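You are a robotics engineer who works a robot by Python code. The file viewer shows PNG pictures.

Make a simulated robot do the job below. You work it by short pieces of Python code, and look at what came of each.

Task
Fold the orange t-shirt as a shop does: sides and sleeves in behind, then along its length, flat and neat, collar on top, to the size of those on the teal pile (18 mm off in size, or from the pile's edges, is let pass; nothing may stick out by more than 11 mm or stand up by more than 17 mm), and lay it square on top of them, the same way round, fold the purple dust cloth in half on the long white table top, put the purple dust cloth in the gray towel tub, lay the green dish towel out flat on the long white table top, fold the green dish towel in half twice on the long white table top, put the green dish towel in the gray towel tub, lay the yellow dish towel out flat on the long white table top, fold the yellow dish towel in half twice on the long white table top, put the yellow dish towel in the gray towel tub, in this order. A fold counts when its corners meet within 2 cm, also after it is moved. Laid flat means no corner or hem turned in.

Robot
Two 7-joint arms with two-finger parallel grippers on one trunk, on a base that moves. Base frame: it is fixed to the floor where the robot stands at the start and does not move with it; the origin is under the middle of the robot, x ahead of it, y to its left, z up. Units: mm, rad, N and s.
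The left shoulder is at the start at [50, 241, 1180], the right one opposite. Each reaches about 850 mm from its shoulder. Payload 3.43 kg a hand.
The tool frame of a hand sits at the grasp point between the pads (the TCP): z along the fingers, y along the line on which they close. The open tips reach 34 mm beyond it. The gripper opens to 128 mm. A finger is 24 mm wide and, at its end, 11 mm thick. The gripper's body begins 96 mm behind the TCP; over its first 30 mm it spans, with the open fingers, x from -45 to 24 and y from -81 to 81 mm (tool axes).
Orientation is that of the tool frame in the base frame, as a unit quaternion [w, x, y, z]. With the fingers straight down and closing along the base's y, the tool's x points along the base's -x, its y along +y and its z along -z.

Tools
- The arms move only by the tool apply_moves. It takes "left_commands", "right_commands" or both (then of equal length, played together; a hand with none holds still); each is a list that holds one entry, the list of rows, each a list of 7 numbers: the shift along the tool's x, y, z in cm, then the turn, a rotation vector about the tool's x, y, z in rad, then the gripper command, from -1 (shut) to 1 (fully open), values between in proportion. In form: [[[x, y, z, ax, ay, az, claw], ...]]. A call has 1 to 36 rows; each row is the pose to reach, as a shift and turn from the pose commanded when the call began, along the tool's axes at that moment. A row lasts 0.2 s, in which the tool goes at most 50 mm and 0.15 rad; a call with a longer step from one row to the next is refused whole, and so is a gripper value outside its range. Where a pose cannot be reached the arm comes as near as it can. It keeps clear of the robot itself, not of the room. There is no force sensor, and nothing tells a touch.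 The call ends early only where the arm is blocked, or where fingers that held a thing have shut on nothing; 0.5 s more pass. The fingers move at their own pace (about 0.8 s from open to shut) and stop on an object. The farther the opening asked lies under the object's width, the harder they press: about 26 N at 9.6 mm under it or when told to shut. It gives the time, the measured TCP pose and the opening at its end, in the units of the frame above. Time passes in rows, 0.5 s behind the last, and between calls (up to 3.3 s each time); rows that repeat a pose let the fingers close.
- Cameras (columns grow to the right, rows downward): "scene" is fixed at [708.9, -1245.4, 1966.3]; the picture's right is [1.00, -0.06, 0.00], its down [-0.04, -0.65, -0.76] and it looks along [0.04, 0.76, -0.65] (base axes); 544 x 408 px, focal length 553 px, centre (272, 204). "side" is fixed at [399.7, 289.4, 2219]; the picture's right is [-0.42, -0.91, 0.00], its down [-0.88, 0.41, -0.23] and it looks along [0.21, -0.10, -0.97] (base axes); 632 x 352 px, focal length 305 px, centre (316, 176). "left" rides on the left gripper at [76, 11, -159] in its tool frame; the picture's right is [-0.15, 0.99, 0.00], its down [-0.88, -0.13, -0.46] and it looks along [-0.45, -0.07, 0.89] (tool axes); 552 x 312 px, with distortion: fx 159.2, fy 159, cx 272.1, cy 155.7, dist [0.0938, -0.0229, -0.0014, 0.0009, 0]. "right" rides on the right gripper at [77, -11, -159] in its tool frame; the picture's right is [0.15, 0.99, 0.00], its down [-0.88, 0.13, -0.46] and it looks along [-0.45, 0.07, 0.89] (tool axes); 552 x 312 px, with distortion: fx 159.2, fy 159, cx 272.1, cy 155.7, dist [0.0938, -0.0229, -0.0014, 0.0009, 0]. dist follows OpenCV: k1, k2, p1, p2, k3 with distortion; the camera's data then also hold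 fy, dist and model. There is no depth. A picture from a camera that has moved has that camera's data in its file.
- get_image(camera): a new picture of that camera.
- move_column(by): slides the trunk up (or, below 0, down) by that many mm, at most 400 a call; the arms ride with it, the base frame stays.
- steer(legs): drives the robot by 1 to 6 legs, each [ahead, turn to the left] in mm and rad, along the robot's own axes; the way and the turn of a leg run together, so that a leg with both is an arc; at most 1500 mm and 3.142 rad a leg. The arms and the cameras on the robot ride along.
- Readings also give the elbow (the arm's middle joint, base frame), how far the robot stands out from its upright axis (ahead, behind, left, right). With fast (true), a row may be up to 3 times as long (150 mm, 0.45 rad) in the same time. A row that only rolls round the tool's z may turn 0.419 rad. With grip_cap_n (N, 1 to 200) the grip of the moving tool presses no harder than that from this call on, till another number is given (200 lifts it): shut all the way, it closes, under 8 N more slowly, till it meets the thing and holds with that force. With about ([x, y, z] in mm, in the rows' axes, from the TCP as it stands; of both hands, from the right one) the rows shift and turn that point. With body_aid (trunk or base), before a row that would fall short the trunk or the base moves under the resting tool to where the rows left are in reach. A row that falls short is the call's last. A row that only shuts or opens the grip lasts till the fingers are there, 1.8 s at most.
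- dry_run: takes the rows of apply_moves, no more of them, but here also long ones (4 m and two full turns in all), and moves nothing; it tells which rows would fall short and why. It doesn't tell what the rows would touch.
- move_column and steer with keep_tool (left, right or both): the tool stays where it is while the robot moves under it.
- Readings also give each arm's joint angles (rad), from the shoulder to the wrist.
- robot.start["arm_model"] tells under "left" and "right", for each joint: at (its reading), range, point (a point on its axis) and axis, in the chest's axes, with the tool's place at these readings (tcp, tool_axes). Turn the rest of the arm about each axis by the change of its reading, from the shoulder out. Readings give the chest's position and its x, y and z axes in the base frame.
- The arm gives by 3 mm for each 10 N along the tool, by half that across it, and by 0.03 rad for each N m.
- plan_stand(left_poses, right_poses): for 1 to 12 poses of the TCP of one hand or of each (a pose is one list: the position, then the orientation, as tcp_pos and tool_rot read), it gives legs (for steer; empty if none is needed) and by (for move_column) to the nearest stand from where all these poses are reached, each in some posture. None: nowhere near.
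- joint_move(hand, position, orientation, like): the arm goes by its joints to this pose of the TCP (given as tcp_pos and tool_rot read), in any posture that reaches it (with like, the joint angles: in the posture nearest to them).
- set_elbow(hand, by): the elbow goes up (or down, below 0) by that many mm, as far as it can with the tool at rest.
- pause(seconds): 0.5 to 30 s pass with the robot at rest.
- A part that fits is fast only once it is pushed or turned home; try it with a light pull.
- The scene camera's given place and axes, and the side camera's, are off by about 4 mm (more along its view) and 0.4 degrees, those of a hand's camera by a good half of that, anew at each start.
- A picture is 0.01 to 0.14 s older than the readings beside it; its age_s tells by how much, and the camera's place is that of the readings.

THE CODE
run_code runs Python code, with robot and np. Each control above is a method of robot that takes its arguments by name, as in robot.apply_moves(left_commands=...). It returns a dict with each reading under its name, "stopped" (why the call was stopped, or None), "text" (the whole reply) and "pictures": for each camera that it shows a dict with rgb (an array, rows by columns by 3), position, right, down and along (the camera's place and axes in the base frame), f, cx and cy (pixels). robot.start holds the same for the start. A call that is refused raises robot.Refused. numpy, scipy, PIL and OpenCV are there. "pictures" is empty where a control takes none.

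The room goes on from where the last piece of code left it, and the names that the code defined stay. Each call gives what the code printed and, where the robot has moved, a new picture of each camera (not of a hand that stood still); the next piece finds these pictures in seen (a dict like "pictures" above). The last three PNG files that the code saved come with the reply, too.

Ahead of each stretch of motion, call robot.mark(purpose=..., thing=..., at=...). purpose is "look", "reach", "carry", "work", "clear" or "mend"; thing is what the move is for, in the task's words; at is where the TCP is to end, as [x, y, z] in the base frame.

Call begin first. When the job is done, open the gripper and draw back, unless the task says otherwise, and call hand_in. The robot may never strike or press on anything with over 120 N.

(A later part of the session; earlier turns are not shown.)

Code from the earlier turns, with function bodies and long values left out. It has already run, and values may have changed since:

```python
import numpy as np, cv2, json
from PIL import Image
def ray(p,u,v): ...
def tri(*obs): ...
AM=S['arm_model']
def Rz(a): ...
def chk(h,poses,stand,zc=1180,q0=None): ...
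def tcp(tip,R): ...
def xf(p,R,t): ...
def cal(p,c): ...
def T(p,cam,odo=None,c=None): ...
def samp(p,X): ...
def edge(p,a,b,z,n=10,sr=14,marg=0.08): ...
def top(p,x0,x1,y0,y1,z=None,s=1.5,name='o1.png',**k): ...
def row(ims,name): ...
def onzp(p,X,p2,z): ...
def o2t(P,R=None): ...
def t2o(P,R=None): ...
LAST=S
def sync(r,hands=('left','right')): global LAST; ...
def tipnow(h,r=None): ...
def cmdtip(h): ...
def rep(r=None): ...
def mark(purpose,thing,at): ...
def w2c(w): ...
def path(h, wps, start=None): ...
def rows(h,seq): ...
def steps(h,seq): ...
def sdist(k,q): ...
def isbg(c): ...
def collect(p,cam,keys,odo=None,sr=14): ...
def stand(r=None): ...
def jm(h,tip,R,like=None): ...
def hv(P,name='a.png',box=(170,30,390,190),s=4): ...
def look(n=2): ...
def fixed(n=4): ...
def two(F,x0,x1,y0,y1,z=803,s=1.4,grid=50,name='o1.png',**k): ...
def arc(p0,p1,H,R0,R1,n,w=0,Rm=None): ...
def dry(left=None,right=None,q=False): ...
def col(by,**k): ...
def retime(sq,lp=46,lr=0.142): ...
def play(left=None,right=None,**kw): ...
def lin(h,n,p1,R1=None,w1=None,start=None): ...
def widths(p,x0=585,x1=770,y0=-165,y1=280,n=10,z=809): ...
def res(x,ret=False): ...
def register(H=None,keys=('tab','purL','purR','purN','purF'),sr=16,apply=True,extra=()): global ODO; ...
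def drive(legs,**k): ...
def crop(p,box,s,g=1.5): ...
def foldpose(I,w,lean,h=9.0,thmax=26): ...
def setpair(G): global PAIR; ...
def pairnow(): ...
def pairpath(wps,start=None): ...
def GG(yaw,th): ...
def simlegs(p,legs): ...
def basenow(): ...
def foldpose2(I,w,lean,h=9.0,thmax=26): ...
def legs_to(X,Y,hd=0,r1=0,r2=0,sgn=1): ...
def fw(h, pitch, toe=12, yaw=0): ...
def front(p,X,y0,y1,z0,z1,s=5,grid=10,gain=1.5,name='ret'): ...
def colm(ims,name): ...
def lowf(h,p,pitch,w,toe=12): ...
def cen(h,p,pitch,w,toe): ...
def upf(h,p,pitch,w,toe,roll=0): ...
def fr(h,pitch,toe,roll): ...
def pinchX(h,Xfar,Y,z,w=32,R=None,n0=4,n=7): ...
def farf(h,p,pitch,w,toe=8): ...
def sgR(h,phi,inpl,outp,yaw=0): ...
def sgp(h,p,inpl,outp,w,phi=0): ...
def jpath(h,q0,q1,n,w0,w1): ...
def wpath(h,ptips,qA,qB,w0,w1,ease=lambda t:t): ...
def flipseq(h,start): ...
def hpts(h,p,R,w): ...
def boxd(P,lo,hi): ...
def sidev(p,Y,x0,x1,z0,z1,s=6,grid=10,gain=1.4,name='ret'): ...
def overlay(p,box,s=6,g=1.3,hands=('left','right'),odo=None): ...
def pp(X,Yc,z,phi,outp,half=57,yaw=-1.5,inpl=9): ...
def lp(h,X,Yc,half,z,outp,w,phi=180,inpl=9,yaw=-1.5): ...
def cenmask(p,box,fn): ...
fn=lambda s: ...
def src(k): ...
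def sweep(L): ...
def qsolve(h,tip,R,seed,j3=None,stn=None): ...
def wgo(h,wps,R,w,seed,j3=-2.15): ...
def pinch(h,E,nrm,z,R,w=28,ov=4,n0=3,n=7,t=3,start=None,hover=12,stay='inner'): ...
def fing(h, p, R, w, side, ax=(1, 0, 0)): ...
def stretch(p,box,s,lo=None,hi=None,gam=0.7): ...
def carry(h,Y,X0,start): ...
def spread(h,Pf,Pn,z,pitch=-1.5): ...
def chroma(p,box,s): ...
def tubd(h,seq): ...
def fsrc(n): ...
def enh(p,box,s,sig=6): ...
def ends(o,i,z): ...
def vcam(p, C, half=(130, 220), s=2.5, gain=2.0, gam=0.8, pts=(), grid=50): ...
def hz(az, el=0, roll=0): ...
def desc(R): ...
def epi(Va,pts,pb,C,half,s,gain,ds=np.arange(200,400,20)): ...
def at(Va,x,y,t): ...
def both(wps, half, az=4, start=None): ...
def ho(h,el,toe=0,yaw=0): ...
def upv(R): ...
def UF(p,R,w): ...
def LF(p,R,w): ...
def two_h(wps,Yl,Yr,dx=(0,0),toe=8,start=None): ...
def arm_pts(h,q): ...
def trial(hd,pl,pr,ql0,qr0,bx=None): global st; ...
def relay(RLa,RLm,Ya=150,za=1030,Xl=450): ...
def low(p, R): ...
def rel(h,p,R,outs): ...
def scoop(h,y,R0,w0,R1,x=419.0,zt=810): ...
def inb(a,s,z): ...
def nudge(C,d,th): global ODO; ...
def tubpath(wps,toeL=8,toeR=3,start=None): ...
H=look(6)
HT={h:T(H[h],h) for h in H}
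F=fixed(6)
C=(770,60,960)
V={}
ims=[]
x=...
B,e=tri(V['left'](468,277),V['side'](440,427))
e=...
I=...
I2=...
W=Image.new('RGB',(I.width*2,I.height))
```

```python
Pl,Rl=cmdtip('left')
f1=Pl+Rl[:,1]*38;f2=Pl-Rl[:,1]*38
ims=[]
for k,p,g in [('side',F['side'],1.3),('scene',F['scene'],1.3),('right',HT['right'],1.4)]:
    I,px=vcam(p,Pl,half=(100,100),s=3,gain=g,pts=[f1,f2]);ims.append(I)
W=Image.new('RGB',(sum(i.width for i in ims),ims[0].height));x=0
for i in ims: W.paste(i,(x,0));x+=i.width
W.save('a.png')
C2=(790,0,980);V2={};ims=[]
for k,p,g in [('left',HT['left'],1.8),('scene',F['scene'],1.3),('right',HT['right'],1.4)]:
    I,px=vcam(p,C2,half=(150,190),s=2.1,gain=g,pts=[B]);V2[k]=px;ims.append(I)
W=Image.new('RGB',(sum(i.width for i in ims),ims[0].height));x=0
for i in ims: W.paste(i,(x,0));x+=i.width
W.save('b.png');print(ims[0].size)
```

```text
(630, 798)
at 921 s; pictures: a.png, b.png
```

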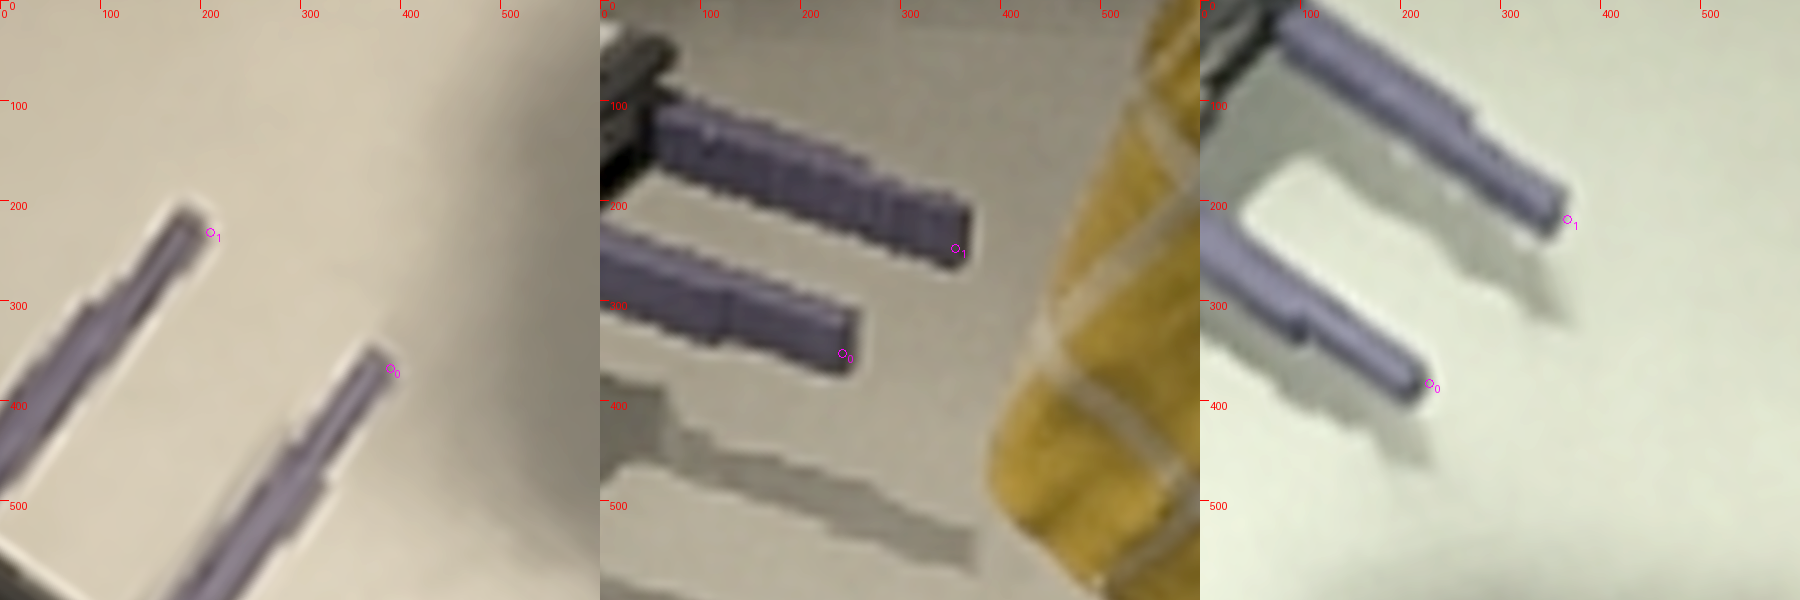

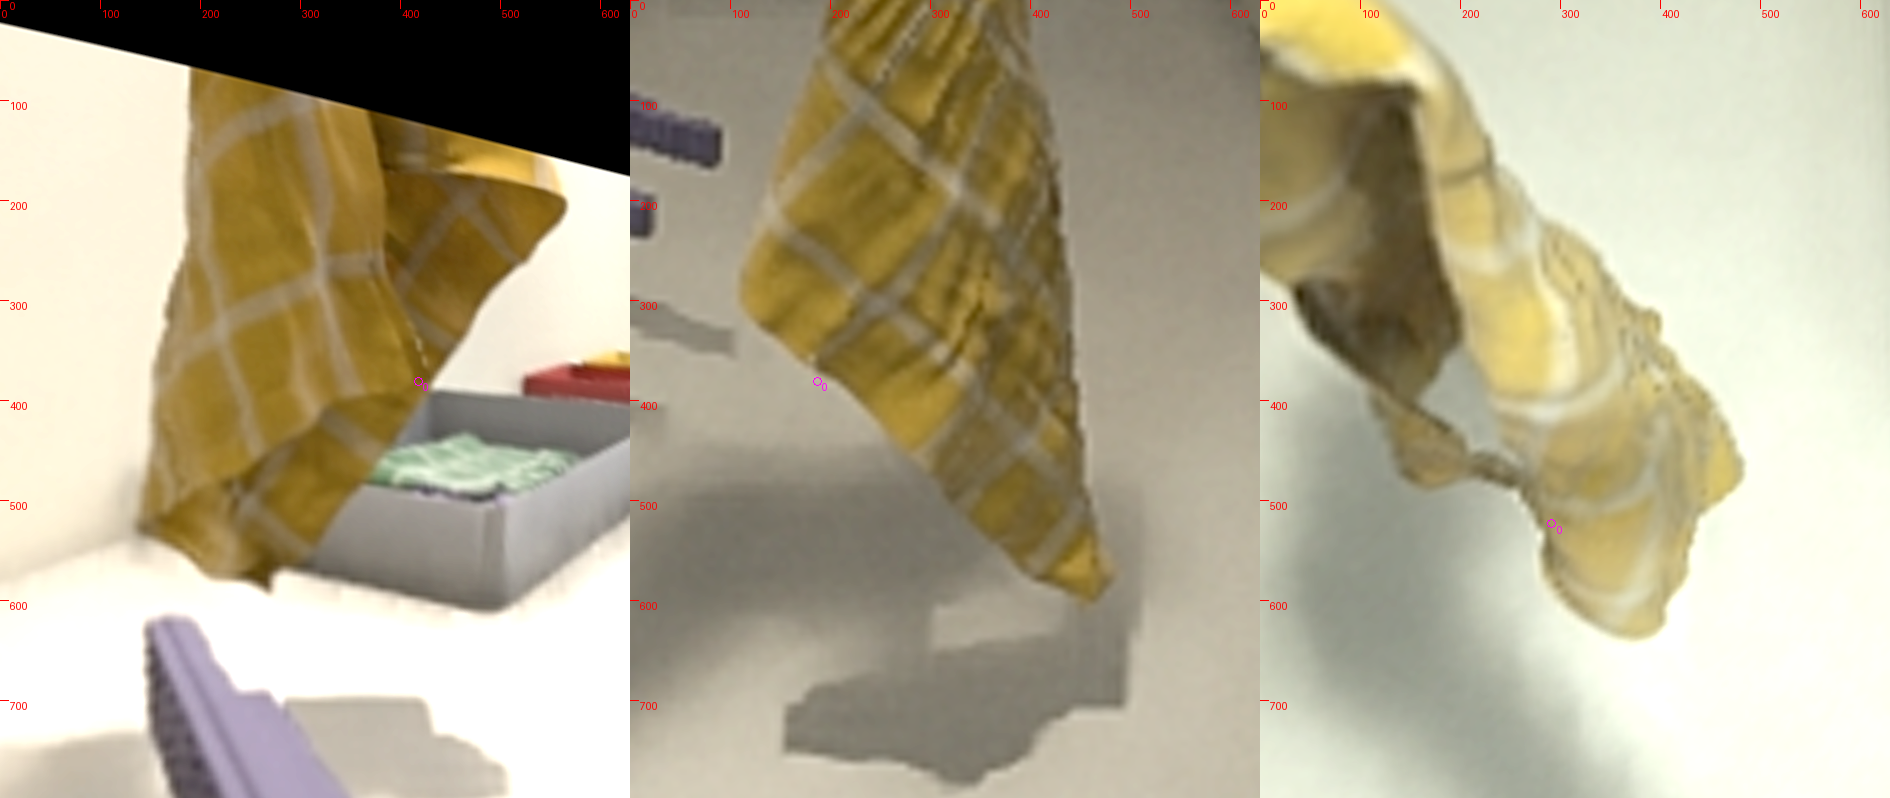

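```python
Pr,Rr=cmdtip('right')
A,e=tri(V2['left'](270,590),V2['scene'](465,600));print('A',A.round(),e,np.linalg.norm(A-Pr))
A,e=tri(V2['left'](270,590),V2['right'](482,465));print('A',A.round(),e,np.linalg.norm(A-Pr))
D,e=tri(V2['left'](566,205),V2['scene'](112,290));print('Dfold',D.round(),e,np.linalg.norm(D-Pr))
D,e=tri(V2['left'](566,205),V2['right'](380,636));print('Dfold',D.round(),e,np.linalg.norm(D-Pr))
B,e=tri(V['left'](468,277),V['side'](440+17,427+17));print('B',B.round(),e, np.linalg.norm(B-Pr))
for nm,pt,d in [('hem1',(420,150),405),('hem2',(415,20),402),('s1',(365,298),395),('s2',(270,370),365),('s3',(180,420),385)]:
    o,dd=ray(*V['left'](*pt));print(nm,(o+dd*d).round())
import re
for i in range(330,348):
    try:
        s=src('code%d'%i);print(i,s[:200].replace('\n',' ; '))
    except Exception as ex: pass
```

```text
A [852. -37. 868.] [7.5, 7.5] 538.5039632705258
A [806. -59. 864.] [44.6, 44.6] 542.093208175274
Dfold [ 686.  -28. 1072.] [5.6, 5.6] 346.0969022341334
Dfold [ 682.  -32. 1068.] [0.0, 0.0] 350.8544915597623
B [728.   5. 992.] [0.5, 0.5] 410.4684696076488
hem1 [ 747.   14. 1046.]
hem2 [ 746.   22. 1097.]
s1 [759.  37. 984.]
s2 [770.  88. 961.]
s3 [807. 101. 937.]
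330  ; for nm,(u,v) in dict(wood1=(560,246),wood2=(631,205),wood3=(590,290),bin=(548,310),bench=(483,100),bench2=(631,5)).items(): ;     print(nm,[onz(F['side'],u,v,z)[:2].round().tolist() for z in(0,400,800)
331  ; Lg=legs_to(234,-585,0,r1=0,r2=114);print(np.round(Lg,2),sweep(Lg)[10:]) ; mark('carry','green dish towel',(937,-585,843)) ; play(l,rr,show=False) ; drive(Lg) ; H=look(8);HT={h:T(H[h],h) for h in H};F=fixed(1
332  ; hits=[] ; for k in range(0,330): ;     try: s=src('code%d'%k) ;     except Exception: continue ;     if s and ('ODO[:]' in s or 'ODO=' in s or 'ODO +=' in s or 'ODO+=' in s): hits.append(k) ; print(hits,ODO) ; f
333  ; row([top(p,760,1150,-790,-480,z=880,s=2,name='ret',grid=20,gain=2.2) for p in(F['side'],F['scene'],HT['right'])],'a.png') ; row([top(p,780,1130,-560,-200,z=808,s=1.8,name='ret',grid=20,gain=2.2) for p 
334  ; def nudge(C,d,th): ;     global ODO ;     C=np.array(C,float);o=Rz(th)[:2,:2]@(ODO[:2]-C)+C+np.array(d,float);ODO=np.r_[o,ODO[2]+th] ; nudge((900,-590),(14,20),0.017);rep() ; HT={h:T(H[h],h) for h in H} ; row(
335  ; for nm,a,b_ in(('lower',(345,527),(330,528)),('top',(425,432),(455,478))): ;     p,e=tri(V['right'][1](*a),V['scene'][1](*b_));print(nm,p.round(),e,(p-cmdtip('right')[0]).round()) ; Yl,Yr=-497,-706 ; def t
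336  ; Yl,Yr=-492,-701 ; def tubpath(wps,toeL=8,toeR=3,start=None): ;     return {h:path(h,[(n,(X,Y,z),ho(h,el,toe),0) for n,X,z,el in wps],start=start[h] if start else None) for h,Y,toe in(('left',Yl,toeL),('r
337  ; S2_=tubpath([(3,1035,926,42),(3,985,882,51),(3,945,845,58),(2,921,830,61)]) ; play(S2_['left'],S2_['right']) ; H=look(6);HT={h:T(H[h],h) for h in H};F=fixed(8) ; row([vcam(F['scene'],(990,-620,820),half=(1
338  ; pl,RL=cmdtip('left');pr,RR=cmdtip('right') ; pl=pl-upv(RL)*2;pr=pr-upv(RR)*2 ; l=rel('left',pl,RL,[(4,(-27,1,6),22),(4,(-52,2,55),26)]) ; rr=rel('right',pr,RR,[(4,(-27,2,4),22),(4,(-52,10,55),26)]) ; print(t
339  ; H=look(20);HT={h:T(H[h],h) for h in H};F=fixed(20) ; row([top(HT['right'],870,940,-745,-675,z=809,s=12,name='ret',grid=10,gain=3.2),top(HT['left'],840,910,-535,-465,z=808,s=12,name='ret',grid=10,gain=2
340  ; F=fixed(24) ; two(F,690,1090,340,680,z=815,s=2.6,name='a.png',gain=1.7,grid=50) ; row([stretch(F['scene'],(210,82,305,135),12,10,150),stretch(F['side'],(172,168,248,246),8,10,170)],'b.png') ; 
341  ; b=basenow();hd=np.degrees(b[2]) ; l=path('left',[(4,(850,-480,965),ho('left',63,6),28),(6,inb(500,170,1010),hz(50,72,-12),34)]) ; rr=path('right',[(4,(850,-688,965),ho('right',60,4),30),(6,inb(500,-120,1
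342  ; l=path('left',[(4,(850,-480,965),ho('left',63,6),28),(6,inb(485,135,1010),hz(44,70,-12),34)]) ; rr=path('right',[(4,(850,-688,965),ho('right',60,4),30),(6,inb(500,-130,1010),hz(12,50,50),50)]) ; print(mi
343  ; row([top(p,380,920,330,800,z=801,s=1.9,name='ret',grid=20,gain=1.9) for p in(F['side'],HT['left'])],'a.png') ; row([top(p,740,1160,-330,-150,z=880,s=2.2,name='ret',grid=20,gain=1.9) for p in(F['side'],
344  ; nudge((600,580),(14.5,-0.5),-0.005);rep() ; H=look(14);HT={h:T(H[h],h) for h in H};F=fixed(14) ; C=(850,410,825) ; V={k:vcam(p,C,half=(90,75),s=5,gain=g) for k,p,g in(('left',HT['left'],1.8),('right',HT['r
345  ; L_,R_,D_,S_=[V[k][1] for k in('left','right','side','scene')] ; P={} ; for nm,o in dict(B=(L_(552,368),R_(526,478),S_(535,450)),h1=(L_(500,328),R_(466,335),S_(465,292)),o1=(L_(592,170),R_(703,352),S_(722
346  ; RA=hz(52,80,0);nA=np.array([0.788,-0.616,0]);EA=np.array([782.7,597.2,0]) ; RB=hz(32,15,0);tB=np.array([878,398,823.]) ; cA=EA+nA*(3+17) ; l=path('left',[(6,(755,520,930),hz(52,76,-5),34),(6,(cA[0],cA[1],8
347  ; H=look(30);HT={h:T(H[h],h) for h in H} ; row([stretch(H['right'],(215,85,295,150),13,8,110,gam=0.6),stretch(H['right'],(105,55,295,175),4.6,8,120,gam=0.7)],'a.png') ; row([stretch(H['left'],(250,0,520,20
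at 921 s; pictures: none, as the robot has not moved
```

```python
H=look(16);HT={h:T(H[h],h) for h in H};F=fixed(16)
a=stretch(H['right'],(245,60,380,160),9,10,190,gam=0.7)
b1,_=vcam(F['scene'],(790,30,1340),half=(80,110),s=4,gain=1.5)
row([a,b1],'a.png')
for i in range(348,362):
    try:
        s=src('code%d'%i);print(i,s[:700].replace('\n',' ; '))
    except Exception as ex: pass
```

```text
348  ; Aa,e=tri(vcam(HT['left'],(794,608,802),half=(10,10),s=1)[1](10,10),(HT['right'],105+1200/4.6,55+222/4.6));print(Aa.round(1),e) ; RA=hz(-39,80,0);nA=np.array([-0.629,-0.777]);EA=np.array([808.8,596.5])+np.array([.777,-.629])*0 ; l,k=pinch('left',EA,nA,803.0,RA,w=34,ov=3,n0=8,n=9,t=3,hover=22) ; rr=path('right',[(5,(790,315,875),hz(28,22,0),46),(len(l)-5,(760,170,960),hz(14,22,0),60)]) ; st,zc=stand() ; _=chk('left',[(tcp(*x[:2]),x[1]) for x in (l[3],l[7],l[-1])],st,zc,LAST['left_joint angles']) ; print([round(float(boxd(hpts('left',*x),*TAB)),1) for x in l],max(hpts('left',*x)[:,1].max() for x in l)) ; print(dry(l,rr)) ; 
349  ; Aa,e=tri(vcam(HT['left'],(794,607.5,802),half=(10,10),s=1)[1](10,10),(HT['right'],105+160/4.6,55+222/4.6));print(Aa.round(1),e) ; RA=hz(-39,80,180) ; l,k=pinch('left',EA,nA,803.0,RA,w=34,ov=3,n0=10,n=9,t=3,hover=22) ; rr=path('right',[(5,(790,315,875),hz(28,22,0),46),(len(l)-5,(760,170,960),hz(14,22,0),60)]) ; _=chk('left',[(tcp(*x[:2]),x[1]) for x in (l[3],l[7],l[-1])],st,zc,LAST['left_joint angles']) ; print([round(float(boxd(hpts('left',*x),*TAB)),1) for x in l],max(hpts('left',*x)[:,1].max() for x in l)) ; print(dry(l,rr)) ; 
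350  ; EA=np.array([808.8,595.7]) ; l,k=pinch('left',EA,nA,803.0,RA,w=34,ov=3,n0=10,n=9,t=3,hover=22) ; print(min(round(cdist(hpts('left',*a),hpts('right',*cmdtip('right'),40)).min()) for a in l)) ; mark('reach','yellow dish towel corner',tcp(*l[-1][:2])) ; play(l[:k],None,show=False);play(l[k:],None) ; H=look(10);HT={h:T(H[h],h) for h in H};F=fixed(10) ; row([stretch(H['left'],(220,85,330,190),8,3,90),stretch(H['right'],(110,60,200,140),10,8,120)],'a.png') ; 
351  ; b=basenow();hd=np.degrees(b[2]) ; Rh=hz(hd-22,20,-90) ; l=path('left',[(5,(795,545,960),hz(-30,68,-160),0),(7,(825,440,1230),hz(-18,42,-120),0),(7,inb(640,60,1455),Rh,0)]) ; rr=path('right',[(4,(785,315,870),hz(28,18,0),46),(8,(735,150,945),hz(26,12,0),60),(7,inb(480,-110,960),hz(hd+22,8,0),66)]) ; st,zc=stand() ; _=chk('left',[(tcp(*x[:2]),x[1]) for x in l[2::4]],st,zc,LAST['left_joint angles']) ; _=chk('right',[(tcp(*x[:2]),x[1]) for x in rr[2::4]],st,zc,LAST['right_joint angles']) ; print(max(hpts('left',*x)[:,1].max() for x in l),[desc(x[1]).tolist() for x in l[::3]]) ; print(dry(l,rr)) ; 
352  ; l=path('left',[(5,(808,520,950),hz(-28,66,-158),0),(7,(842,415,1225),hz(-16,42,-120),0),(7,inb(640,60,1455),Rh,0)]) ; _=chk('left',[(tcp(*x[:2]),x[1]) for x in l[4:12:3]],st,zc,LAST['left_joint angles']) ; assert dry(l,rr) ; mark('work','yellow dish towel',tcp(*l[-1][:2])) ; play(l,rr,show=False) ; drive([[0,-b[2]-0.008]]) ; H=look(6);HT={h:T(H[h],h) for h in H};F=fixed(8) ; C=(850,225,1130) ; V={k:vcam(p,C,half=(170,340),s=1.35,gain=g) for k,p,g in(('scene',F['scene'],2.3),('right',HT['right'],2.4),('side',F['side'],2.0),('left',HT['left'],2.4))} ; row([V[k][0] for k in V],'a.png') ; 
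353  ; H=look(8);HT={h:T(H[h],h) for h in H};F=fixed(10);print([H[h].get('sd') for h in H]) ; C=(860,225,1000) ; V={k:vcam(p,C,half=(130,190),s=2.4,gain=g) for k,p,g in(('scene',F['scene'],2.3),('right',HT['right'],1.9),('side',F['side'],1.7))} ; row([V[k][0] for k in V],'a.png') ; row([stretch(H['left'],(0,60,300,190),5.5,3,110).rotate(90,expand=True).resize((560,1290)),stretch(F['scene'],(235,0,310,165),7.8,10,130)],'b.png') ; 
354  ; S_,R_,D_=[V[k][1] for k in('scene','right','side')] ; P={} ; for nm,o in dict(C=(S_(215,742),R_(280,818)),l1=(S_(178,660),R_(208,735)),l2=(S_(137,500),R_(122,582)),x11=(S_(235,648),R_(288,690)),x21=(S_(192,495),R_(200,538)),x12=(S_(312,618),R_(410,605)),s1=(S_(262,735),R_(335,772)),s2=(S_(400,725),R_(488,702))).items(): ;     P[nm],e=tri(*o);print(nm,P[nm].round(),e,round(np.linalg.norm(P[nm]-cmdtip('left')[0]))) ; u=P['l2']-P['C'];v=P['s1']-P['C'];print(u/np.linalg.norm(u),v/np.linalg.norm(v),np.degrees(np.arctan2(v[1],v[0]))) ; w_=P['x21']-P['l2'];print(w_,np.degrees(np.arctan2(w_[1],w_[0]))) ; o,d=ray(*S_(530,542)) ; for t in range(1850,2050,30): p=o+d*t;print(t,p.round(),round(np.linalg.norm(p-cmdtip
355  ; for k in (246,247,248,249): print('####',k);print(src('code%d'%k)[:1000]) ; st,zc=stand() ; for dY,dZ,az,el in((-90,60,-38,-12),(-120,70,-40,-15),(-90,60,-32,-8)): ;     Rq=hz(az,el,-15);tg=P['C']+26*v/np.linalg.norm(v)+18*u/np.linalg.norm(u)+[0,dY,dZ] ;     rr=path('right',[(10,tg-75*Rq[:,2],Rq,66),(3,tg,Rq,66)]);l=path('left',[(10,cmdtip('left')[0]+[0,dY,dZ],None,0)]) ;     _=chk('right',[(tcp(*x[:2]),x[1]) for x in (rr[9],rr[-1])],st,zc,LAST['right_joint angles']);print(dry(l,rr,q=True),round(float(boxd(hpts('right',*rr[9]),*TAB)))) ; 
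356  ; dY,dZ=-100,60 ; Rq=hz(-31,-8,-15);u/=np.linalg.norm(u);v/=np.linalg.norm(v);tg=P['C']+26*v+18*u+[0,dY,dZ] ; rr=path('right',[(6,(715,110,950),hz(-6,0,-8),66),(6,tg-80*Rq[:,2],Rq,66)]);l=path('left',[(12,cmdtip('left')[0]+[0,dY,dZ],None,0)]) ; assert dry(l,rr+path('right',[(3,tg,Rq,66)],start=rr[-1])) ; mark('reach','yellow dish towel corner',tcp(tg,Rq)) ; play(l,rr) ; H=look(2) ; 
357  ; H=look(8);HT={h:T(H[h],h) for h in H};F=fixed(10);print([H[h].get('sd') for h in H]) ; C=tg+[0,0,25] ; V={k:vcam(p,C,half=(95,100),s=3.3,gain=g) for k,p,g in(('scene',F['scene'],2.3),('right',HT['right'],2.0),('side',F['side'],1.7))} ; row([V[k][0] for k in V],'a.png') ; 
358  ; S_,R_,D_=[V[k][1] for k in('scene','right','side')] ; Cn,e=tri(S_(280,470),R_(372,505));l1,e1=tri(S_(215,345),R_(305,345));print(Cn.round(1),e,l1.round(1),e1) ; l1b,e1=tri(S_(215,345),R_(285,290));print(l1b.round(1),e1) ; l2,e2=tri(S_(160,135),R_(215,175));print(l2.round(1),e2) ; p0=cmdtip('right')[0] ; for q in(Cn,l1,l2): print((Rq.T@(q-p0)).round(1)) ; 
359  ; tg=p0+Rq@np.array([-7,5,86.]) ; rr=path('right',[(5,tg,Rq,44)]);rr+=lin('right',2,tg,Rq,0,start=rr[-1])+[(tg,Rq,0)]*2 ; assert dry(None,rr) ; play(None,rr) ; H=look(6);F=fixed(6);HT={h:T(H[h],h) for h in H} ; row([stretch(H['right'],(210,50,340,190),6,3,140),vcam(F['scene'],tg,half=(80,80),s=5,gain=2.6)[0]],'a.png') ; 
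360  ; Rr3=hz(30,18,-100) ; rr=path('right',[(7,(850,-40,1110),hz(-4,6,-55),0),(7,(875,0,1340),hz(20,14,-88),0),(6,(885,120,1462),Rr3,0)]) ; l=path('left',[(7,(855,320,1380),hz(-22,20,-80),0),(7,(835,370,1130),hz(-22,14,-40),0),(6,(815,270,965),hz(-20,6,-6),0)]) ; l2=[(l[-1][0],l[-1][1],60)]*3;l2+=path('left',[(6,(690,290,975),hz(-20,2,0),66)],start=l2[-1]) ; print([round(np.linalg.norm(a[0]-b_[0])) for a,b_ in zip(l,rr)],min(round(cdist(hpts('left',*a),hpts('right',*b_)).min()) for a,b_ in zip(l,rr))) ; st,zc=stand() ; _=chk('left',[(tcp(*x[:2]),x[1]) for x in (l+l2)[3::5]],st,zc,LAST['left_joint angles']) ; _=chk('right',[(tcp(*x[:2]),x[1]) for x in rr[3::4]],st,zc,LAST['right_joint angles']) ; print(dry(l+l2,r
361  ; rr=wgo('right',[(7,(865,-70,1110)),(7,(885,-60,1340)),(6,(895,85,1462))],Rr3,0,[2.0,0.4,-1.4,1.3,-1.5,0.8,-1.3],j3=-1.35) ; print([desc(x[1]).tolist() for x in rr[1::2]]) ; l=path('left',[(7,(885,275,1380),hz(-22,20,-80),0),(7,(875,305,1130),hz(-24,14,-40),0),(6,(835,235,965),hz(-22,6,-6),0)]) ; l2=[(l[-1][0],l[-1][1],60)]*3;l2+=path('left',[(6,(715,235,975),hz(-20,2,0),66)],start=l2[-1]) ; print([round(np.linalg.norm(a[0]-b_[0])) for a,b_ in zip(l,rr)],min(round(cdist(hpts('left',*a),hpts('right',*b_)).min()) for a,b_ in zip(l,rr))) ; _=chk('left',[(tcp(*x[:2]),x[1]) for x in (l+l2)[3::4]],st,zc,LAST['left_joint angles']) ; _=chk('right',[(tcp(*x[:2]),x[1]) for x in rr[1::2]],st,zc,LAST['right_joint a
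at 921 s; pictures: a.png
```

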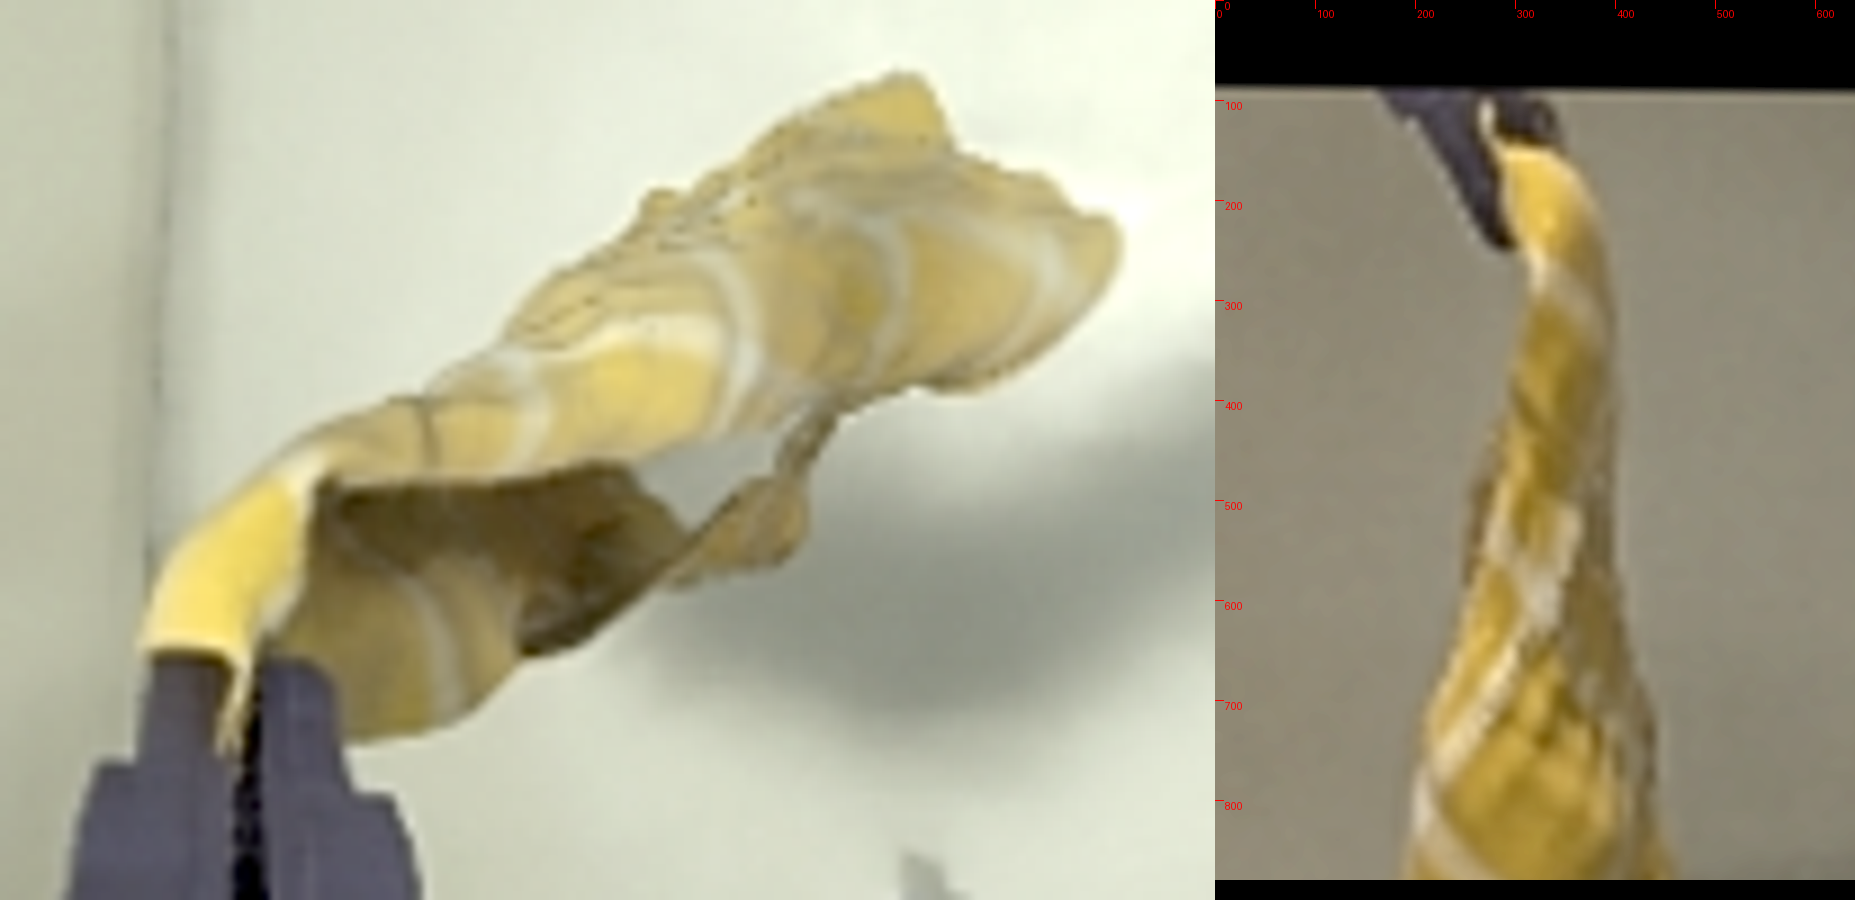

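```python
print(AM['right']['range'][6] if 'range' in AM['right'] else AM['right'].keys())
Pr,Rr=cmdtip('right')
Rr2=hz(-14,63,122)
rr=path('right',[(12,Pr+[0,8,0],Rr2,0)])
Rl=hz(-14,2,0)
l=path('left',[(5,(655,205,975),hz(-28,2,0),62),(7,(625,100,995),Rl,60)])
st,zc=stand()
_=chk('right',[(tcp(*x[:2]),x[1]) for x in rr[3::4]],st,zc,LAST['right_joint angles'])
_=chk('left',[(tcp(*x[:2]),x[1]) for x in l[3::4]]+[(tcp((752,55,1005),Rl),Rl)],st,zc,LAST['left_joint angles'])
print(dry(l,rr))
```

```text
[-3.00197, 3.00197]
right [ 769.   33. 1428.] err 0.0 0.0 q [ 2.48  0.09 -1.84  0.63 -1.17  1.81  2.33] elb [ 462.  -85. 1453.]
right [ 770.   39. 1428.] err 0.0 0.0 q [ 2.49  0.03 -1.91  0.56 -1.14  1.82  2.65] elb [ 461.  -66. 1454.]
right [ 770.   42. 1428.] err 0.0 0.0 q [ 2.49 -0.02 -1.97  0.49 -1.11  1.84  2.8 ] elb [ 462.  -51. 1453.]
left [635. 235. 972.] err 0.0 0.0 q [-0.02  0.77 -0.88  2.29 -0.95 -0.55 -1.75] elb [280. 614. 979.]
left [605. 164. 987.] err 0.0 0.0 q [-0.03  0.41 -1.09  2.27 -1.08 -0.89 -2.02] elb [272. 515. 920.]
left [592. 108. 996.] err 0.0 0.0 q [-0.05  0.13 -1.19  2.12 -1.26 -1.03 -2.08] elb [261. 429. 902.]
left [ 719.   63. 1006.] err 0.0 0.0 q [ 0.22 -0.08 -1.    1.79 -1.02 -0.91 -2.13] elb [349. 366. 914.]
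left steps (np.float64(22.7), 0.046) right steps (np.float64(1.4), 0.089) left hand would fall short: row 8, 9, 10, 11, 12 (row 8: the arm would meet the robot's body; short by 21.0 mm and 0.035 rad; no clear posture reaches the last pose from here; it does with the base -100.0 mm ahead and 0.0 to the left; it does with the tool turned by [-0.017, 0.0, -0.524] rad about the base axes; with body_aid the robot looks for a place from which the rows are in reach)
False
at 921 s; pictures: scene, side
```

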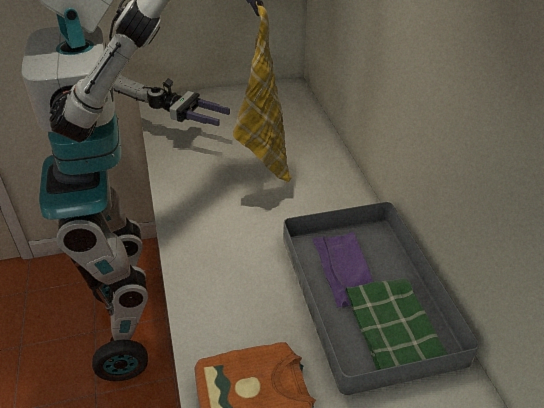

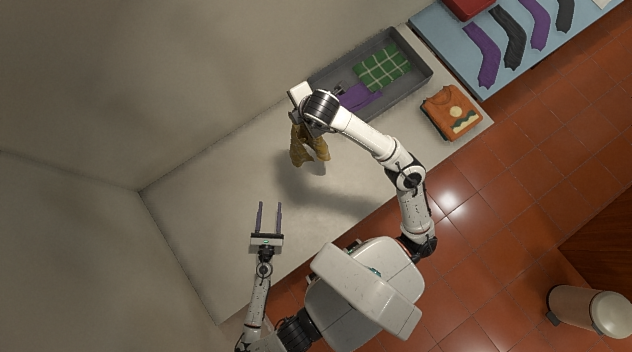

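```python
Rr2=hz(-12,61,124)
rr=path('right',[(12,(825,38,1366),Rr2,0)])
Rl=hz(-20,2,0)
l=path('left',[(5,(690,200,958),hz(-30,2,0),62),(7,(685,108,965),Rl,60)])
_=chk('right',[(tcp(*x[:2]),x[1]) for x in rr[3::4]],st,zc,LAST['right_joint angles'])
_=chk('left',[(tcp(*x[:2]),x[1]) for x in l[3::4]]+[(tcp((790,55,972),Rl),Rl)],st,zc,LAST['left_joint angles'])
print(dry(l,rr))
```

```text
right [ 780.   33. 1420.] err 0.0 0.0 q [ 2.46  0.1  -1.84  0.65 -1.18  1.78  2.34] elb [ 466.  -88. 1450.]
right [ 798.   39. 1404.] err 0.0 0.0 q [ 2.43  0.06 -1.91  0.61 -1.17  1.73  2.67] elb [ 474.  -74. 1443.]
right [ 809.   41. 1396.] err 0.1 0.0 q [ 2.41  0.01 -1.95  0.56 -1.16  1.72  2.83] elb [ 479.  -61. 1439.]
left [663. 231. 958.] err 0.0 0.0 q [ 0.07  0.75 -0.88  2.19 -0.94 -0.48 -1.69] elb [301. 608. 976.]
left [656. 166. 963.] err 0.0 0.0 q [ 0.12  0.47 -1.05  2.14 -0.97 -0.76 -1.89] elb [315. 534. 931.]
left [653. 120. 966.] err 0.0 0.0 q [ 0.12  0.26 -1.11  2.04 -1.05 -0.88 -1.96] elb [316. 471. 911.]
left [758.  67. 973.] err 0.0 0.0 q [ 0.36  0.04 -1.02  1.67 -0.91 -0.78 -1.97] elb [391. 404. 926.]
left steps (np.float64(18.6), 0.037) right steps (np.float64(6.5), 0.089) every row is in reach
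True
at 921 s; pictures: scene, side
```

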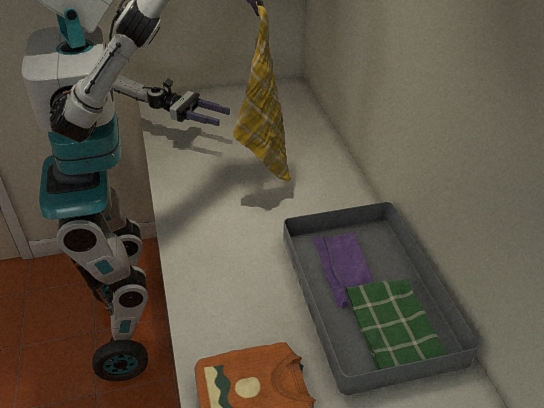

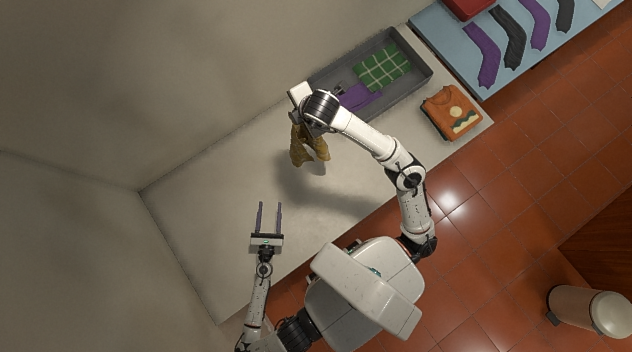

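```python
mark('reach','yellow dish towel corner',tcp((790,55,972),Rl))
play(l,rr)
H=look(2)
```

```text
t 923.8 stopped None | base [214. 168.] -0.4 chest z 1212.1
  left tip [684.5 107.9 965.5] err [-0.5 -0.1  0.5] w 60.6 q [ 0.09  0.24 -1.08  2.04 -1.06 -0.85 -2.  ] elb [306. 465. 909.]
  right tip [ 825.    38.4 1365.8] err [-0.   0.4 -0.2] w 1.9 q [ 2.4   0.02 -1.88  0.56 -1.23  1.74  2.84] elb [ 483.  -63. 1436.]
at 925 s; pictures: scene, right, left, side
```

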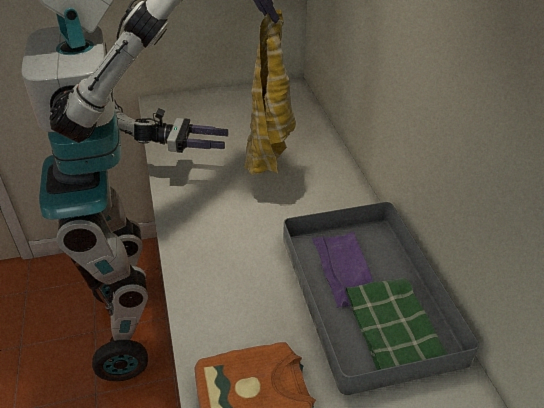

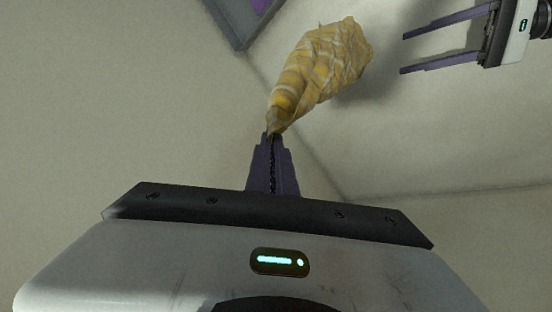

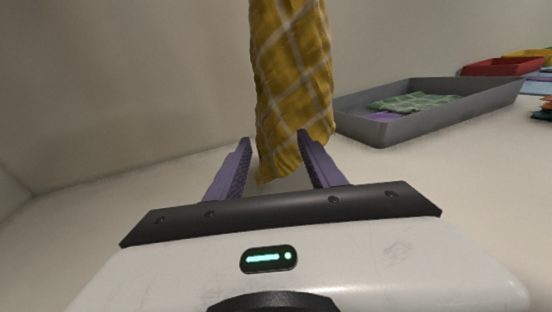

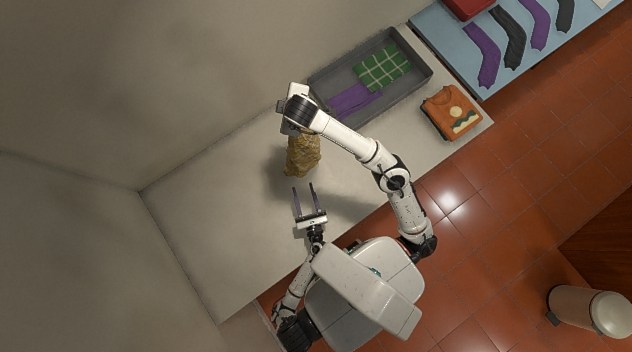

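```python
H=look(8);HT={h:T(H[h],h) for h in H};F=fixed(8);print([H[h].get('sd') for h in H])
C=(780,55,985);V={}
ims=[]
for k,p,g in [('left',HT['left'],1.8),('side',F['side'],1.3),('scene',F['scene'],1.6),('right',HT['right'],1.4)]:
    I,px=vcam(p,C,half=(110,150),s=2.2,gain=g,pts=[cmdtip('left')[0]]);V[k]=px;ims.append(I)
row(ims,'a.png');print(ims[0].size)
```

```text
[np.float64(6.268736643539344), np.float64(7.493814520266432)]
(484, 660)
at 930 s; pictures: a.png
```

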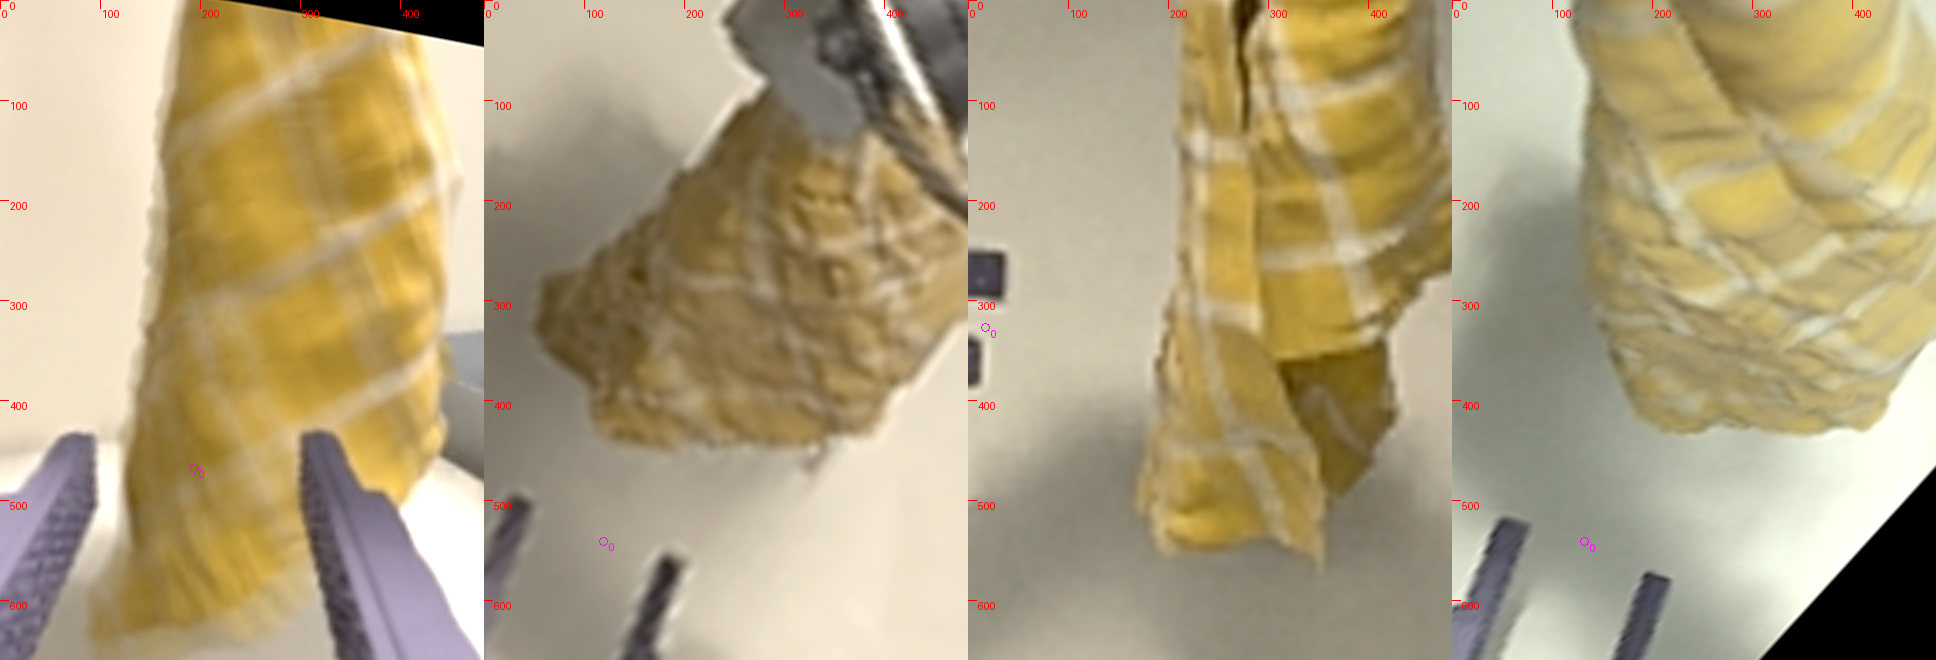

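```python
H=look(4);HT={h:T(H[h],h) for h in H};F=fixed(6);print([H[h].get('sd') for h in H])
C=(820,35,1090);V={}
ims=[]
for k,p,g in [('left',HT['left'],1.8),('side',F['side'],1.3),('scene',F['scene'],1.6),('right',HT['right'],1.4)]:
    I,px=vcam(p,C,half=(150,300),s=1.6,gain=g,pts=[cmdtip('left')[0]]);V[k]=px;ims.append(I)
row(ims,'a.png');print(ims[0].size)
```

```text
[np.float64(4.8304853083432056), np.float64(3.579126033166772)]
(480, 960)
at 930 s; pictures: a.png
```

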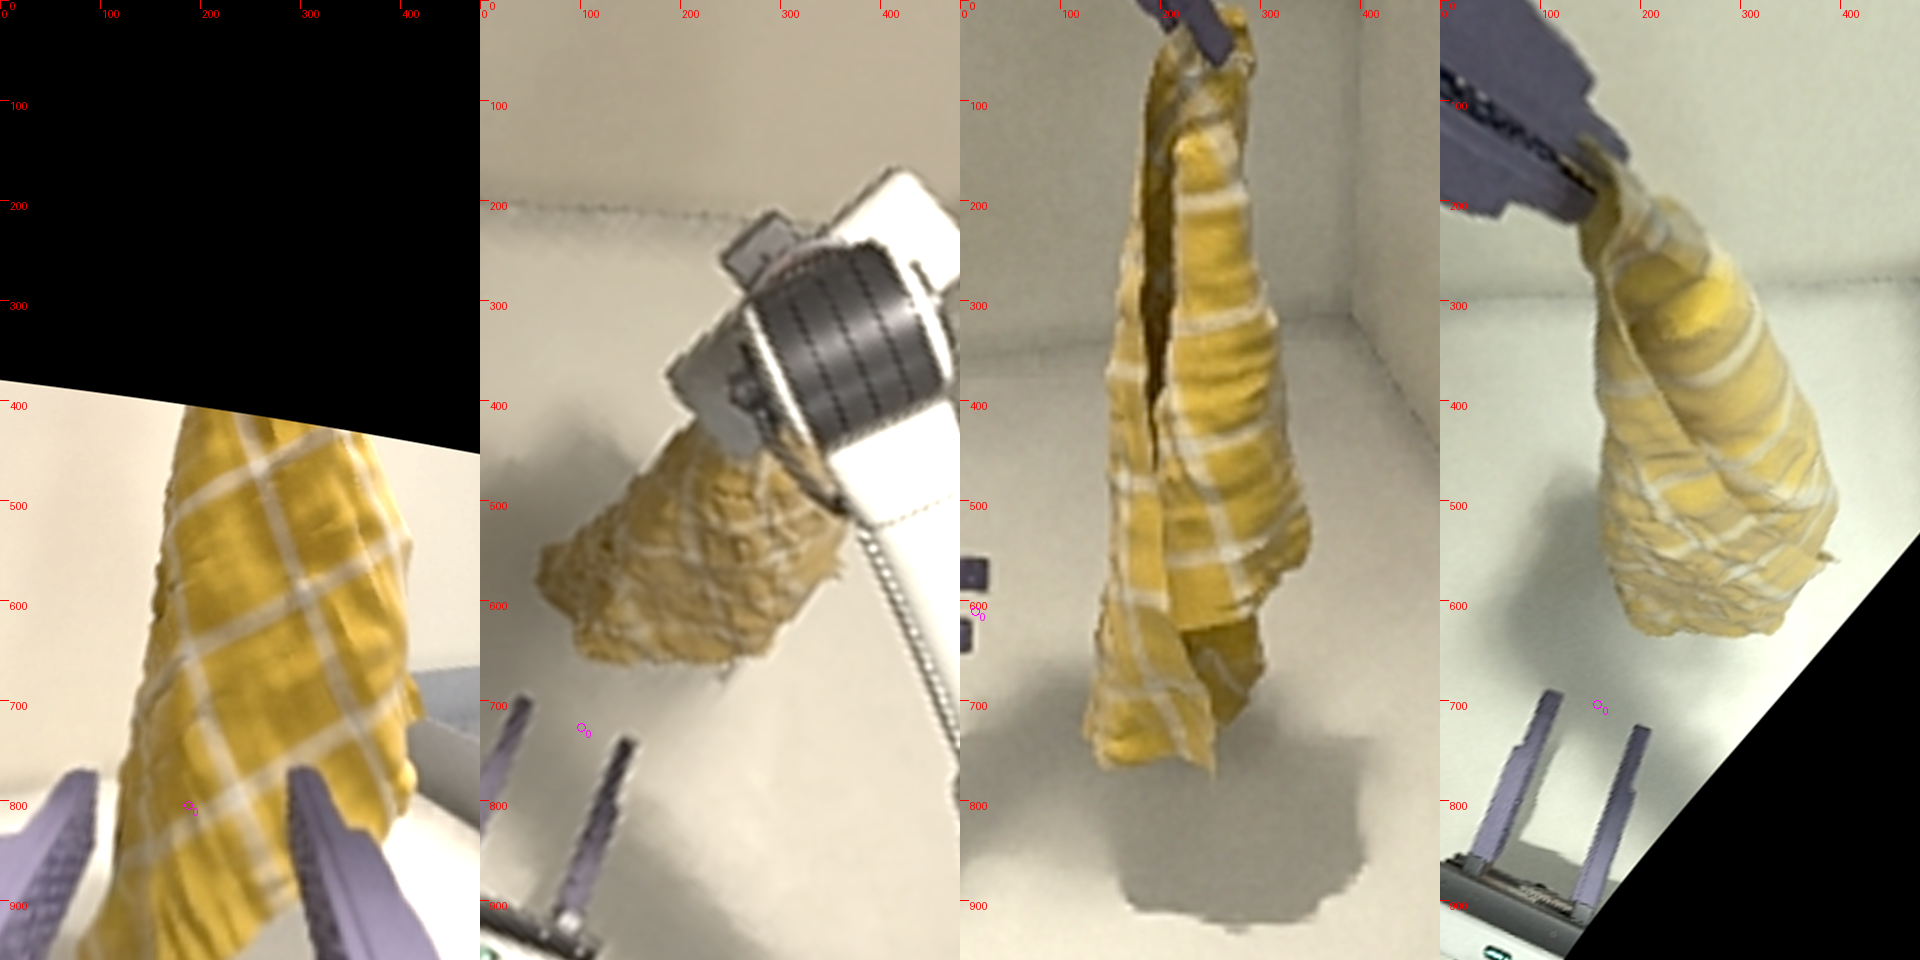

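```python
print(AM['right']['range'])
Pr,Rr=cmdtip('right')
rr=path('right',[(7,(812,38,1376),hz(-12,66,75),0),(6,(800,38,1380),hz(-12,68,25),0),(6,(805,38,1378),hz(-12,67,-28),0),(8,(822,40,1370),hz(-12,62,-80),0)])
_=chk('right',[(tcp(*x[:2]),x[1]) for x in rr[2::3]],st,zc,LAST['right_joint angles'])
print(dry(None,rr,q=True),steps('right',rr))
Bn,e=tri(V['scene'](252,770),V['side'](245+11,675+11));print(Bn.round(),e,np.linalg.norm(Bn-Pr))
```

```text
[[-1.15192, 2.96706], [-0.40143, 2.56563], [-2.56563, 2.56563], [0.03491, 2.51327], [-2.86234, 2.86234], [-2.00713, 2.00713], [-3.00197, 3.00197]]
right [ 806.   41. 1399.] err 0.0 0.0 q [ 2.39 -0.01 -1.89  0.49 -1.21  1.77  2.56] elb [ 483.  -55. 1434.]
right [ 800.   41. 1406.] err 0.9 0.0 q [ 2.39 -0.14 -2.23  0.23 -0.88  1.83  1.94] elb [ 483.  -17. 1427.]
right [ 794.   41. 1409.] err 2.6 0.01 q [ 2.39 -0.16 -2.23  0.18 -0.88  1.88  1.5 ] elb [ 484.  -12. 1425.]
right [ 788.   41. 1411.] err 3.3 0.01 q [ 2.39 -0.16 -2.23  0.17 -0.87  1.9   1.05] elb [ 483.  -11. 1426.]
right [ 788.   41. 1411.] err 3.5 0.01 q [ 2.38 -0.17 -2.23  0.13 -0.88  1.91  0.58] elb [ 485.   -7. 1423.]
right [ 791.   41. 1410.] err 3.0 0.01 q [ 2.39 -0.16 -2.23  0.17 -0.88  1.89  0.12] elb [ 484.  -11. 1425.]
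right [ 795.   42. 1407.] err 0.8 0.0 q [ 2.4  -0.14 -2.23  0.24 -0.88  1.85 -0.28] elb [ 481.  -16. 1429.]
right [ 802.   43. 1402.] err 0.1 0.0 q [ 2.45 -0.08 -2.21  0.41 -0.9   1.75 -0.63] elb [ 474.  -35. 1441.]
right [ 806.   43. 1400.] err 0.0 0.0 q [ 2.46 -0.05 -2.2   0.48 -0.91  1.7  -0.8 ] elb [ 471.  -43. 1444.]
right hand would fall short: row 8, 9, 10, 11, 12, 13, 14, 15, 16, 17, 18, 19, 23, 24, 25, 26, 27 (row 8: joint 4 at its end (1 is at the shoulder); short by 3.0 mm and 0.07 rad; another posture of the arm reaches the last pose; with body_aid the robot looks for a place from which the rows are in reach)
False (np.float64(3.0), 0.162)
[775. -12. 892.] [41.7, 41.7] 479.647790477444
at 930 s; pictures: scene, side
```

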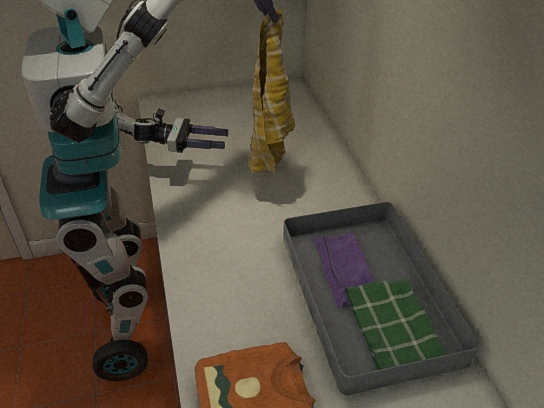

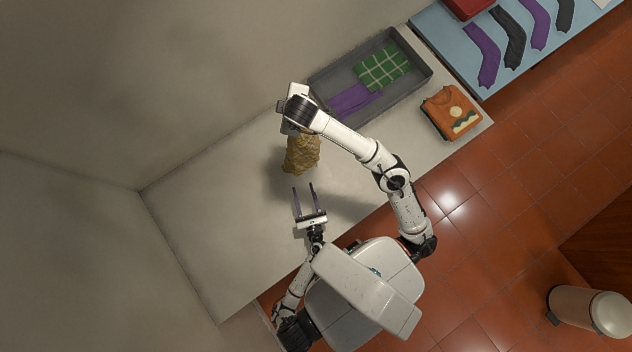

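```python
rr=path('right',[(7,Pr+[-2,0,2],hz(-12,61,75),0),(6,Pr+[-3,0,3],hz(-12,61,25),0),(6,None,hz(-12,61,-26),0),(8,None,hz(-12,61,-80),0)])
assert dry(None,rr)
mark('work','yellow dish towel',tcp(*rr[-1][:2]))
play(None,rr)
H=look(2)
```

```text
right steps (np.float64(0.5), 0.162) right hand would fall short: row 23, 24, 25, 26, 27 (row 23: joint 3, 7 at its end (1 is at the shoulder); short by 1.0 mm and 2.758 rad; another posture of the arm reaches the last pose; with body_aid the robot looks for a place from which the rows are in reach)
Traceback (most recent call last):
  File "code386", line 2, in <module>
    assert dry(None,rr)
           ~~~^^^^^^^^^
AssertionError
at 930 s; pictures: scene, side
```

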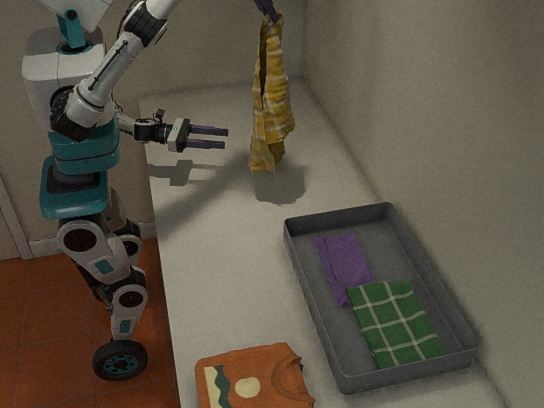

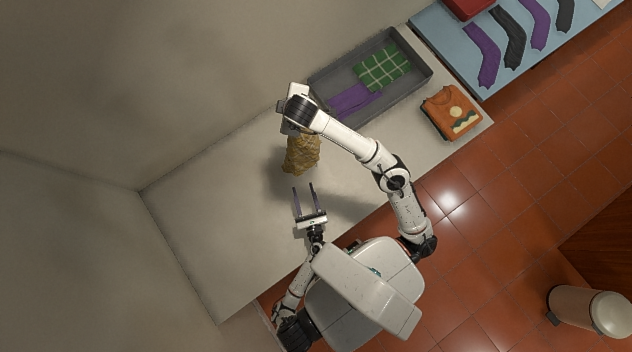

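```python
H=look(10);H=look(4);HT={h:T(H[h],h) for h in H};F=fixed(6);print([H[h].get('sd') for h in H])
C=(820,35,1090);V={}
ims=[]
for k,p,g in [('left',HT['left'],1.8),('side',F['side'],1.3),('scene',F['scene'],1.6),('right',HT['right'],1.4)]:
    I,px=vcam(p,C,half=(150,300),s=1.6,gain=g,pts=[cmdtip('left')[0]]);V[k]=px;ims.append(I)
row(ims,'a.png');print(ims[0].size)
```

```text
[np.float64(2.590193470365611), np.float64(2.8017908626762824)]
(480, 960)
at 930 s; pictures: a.png
```

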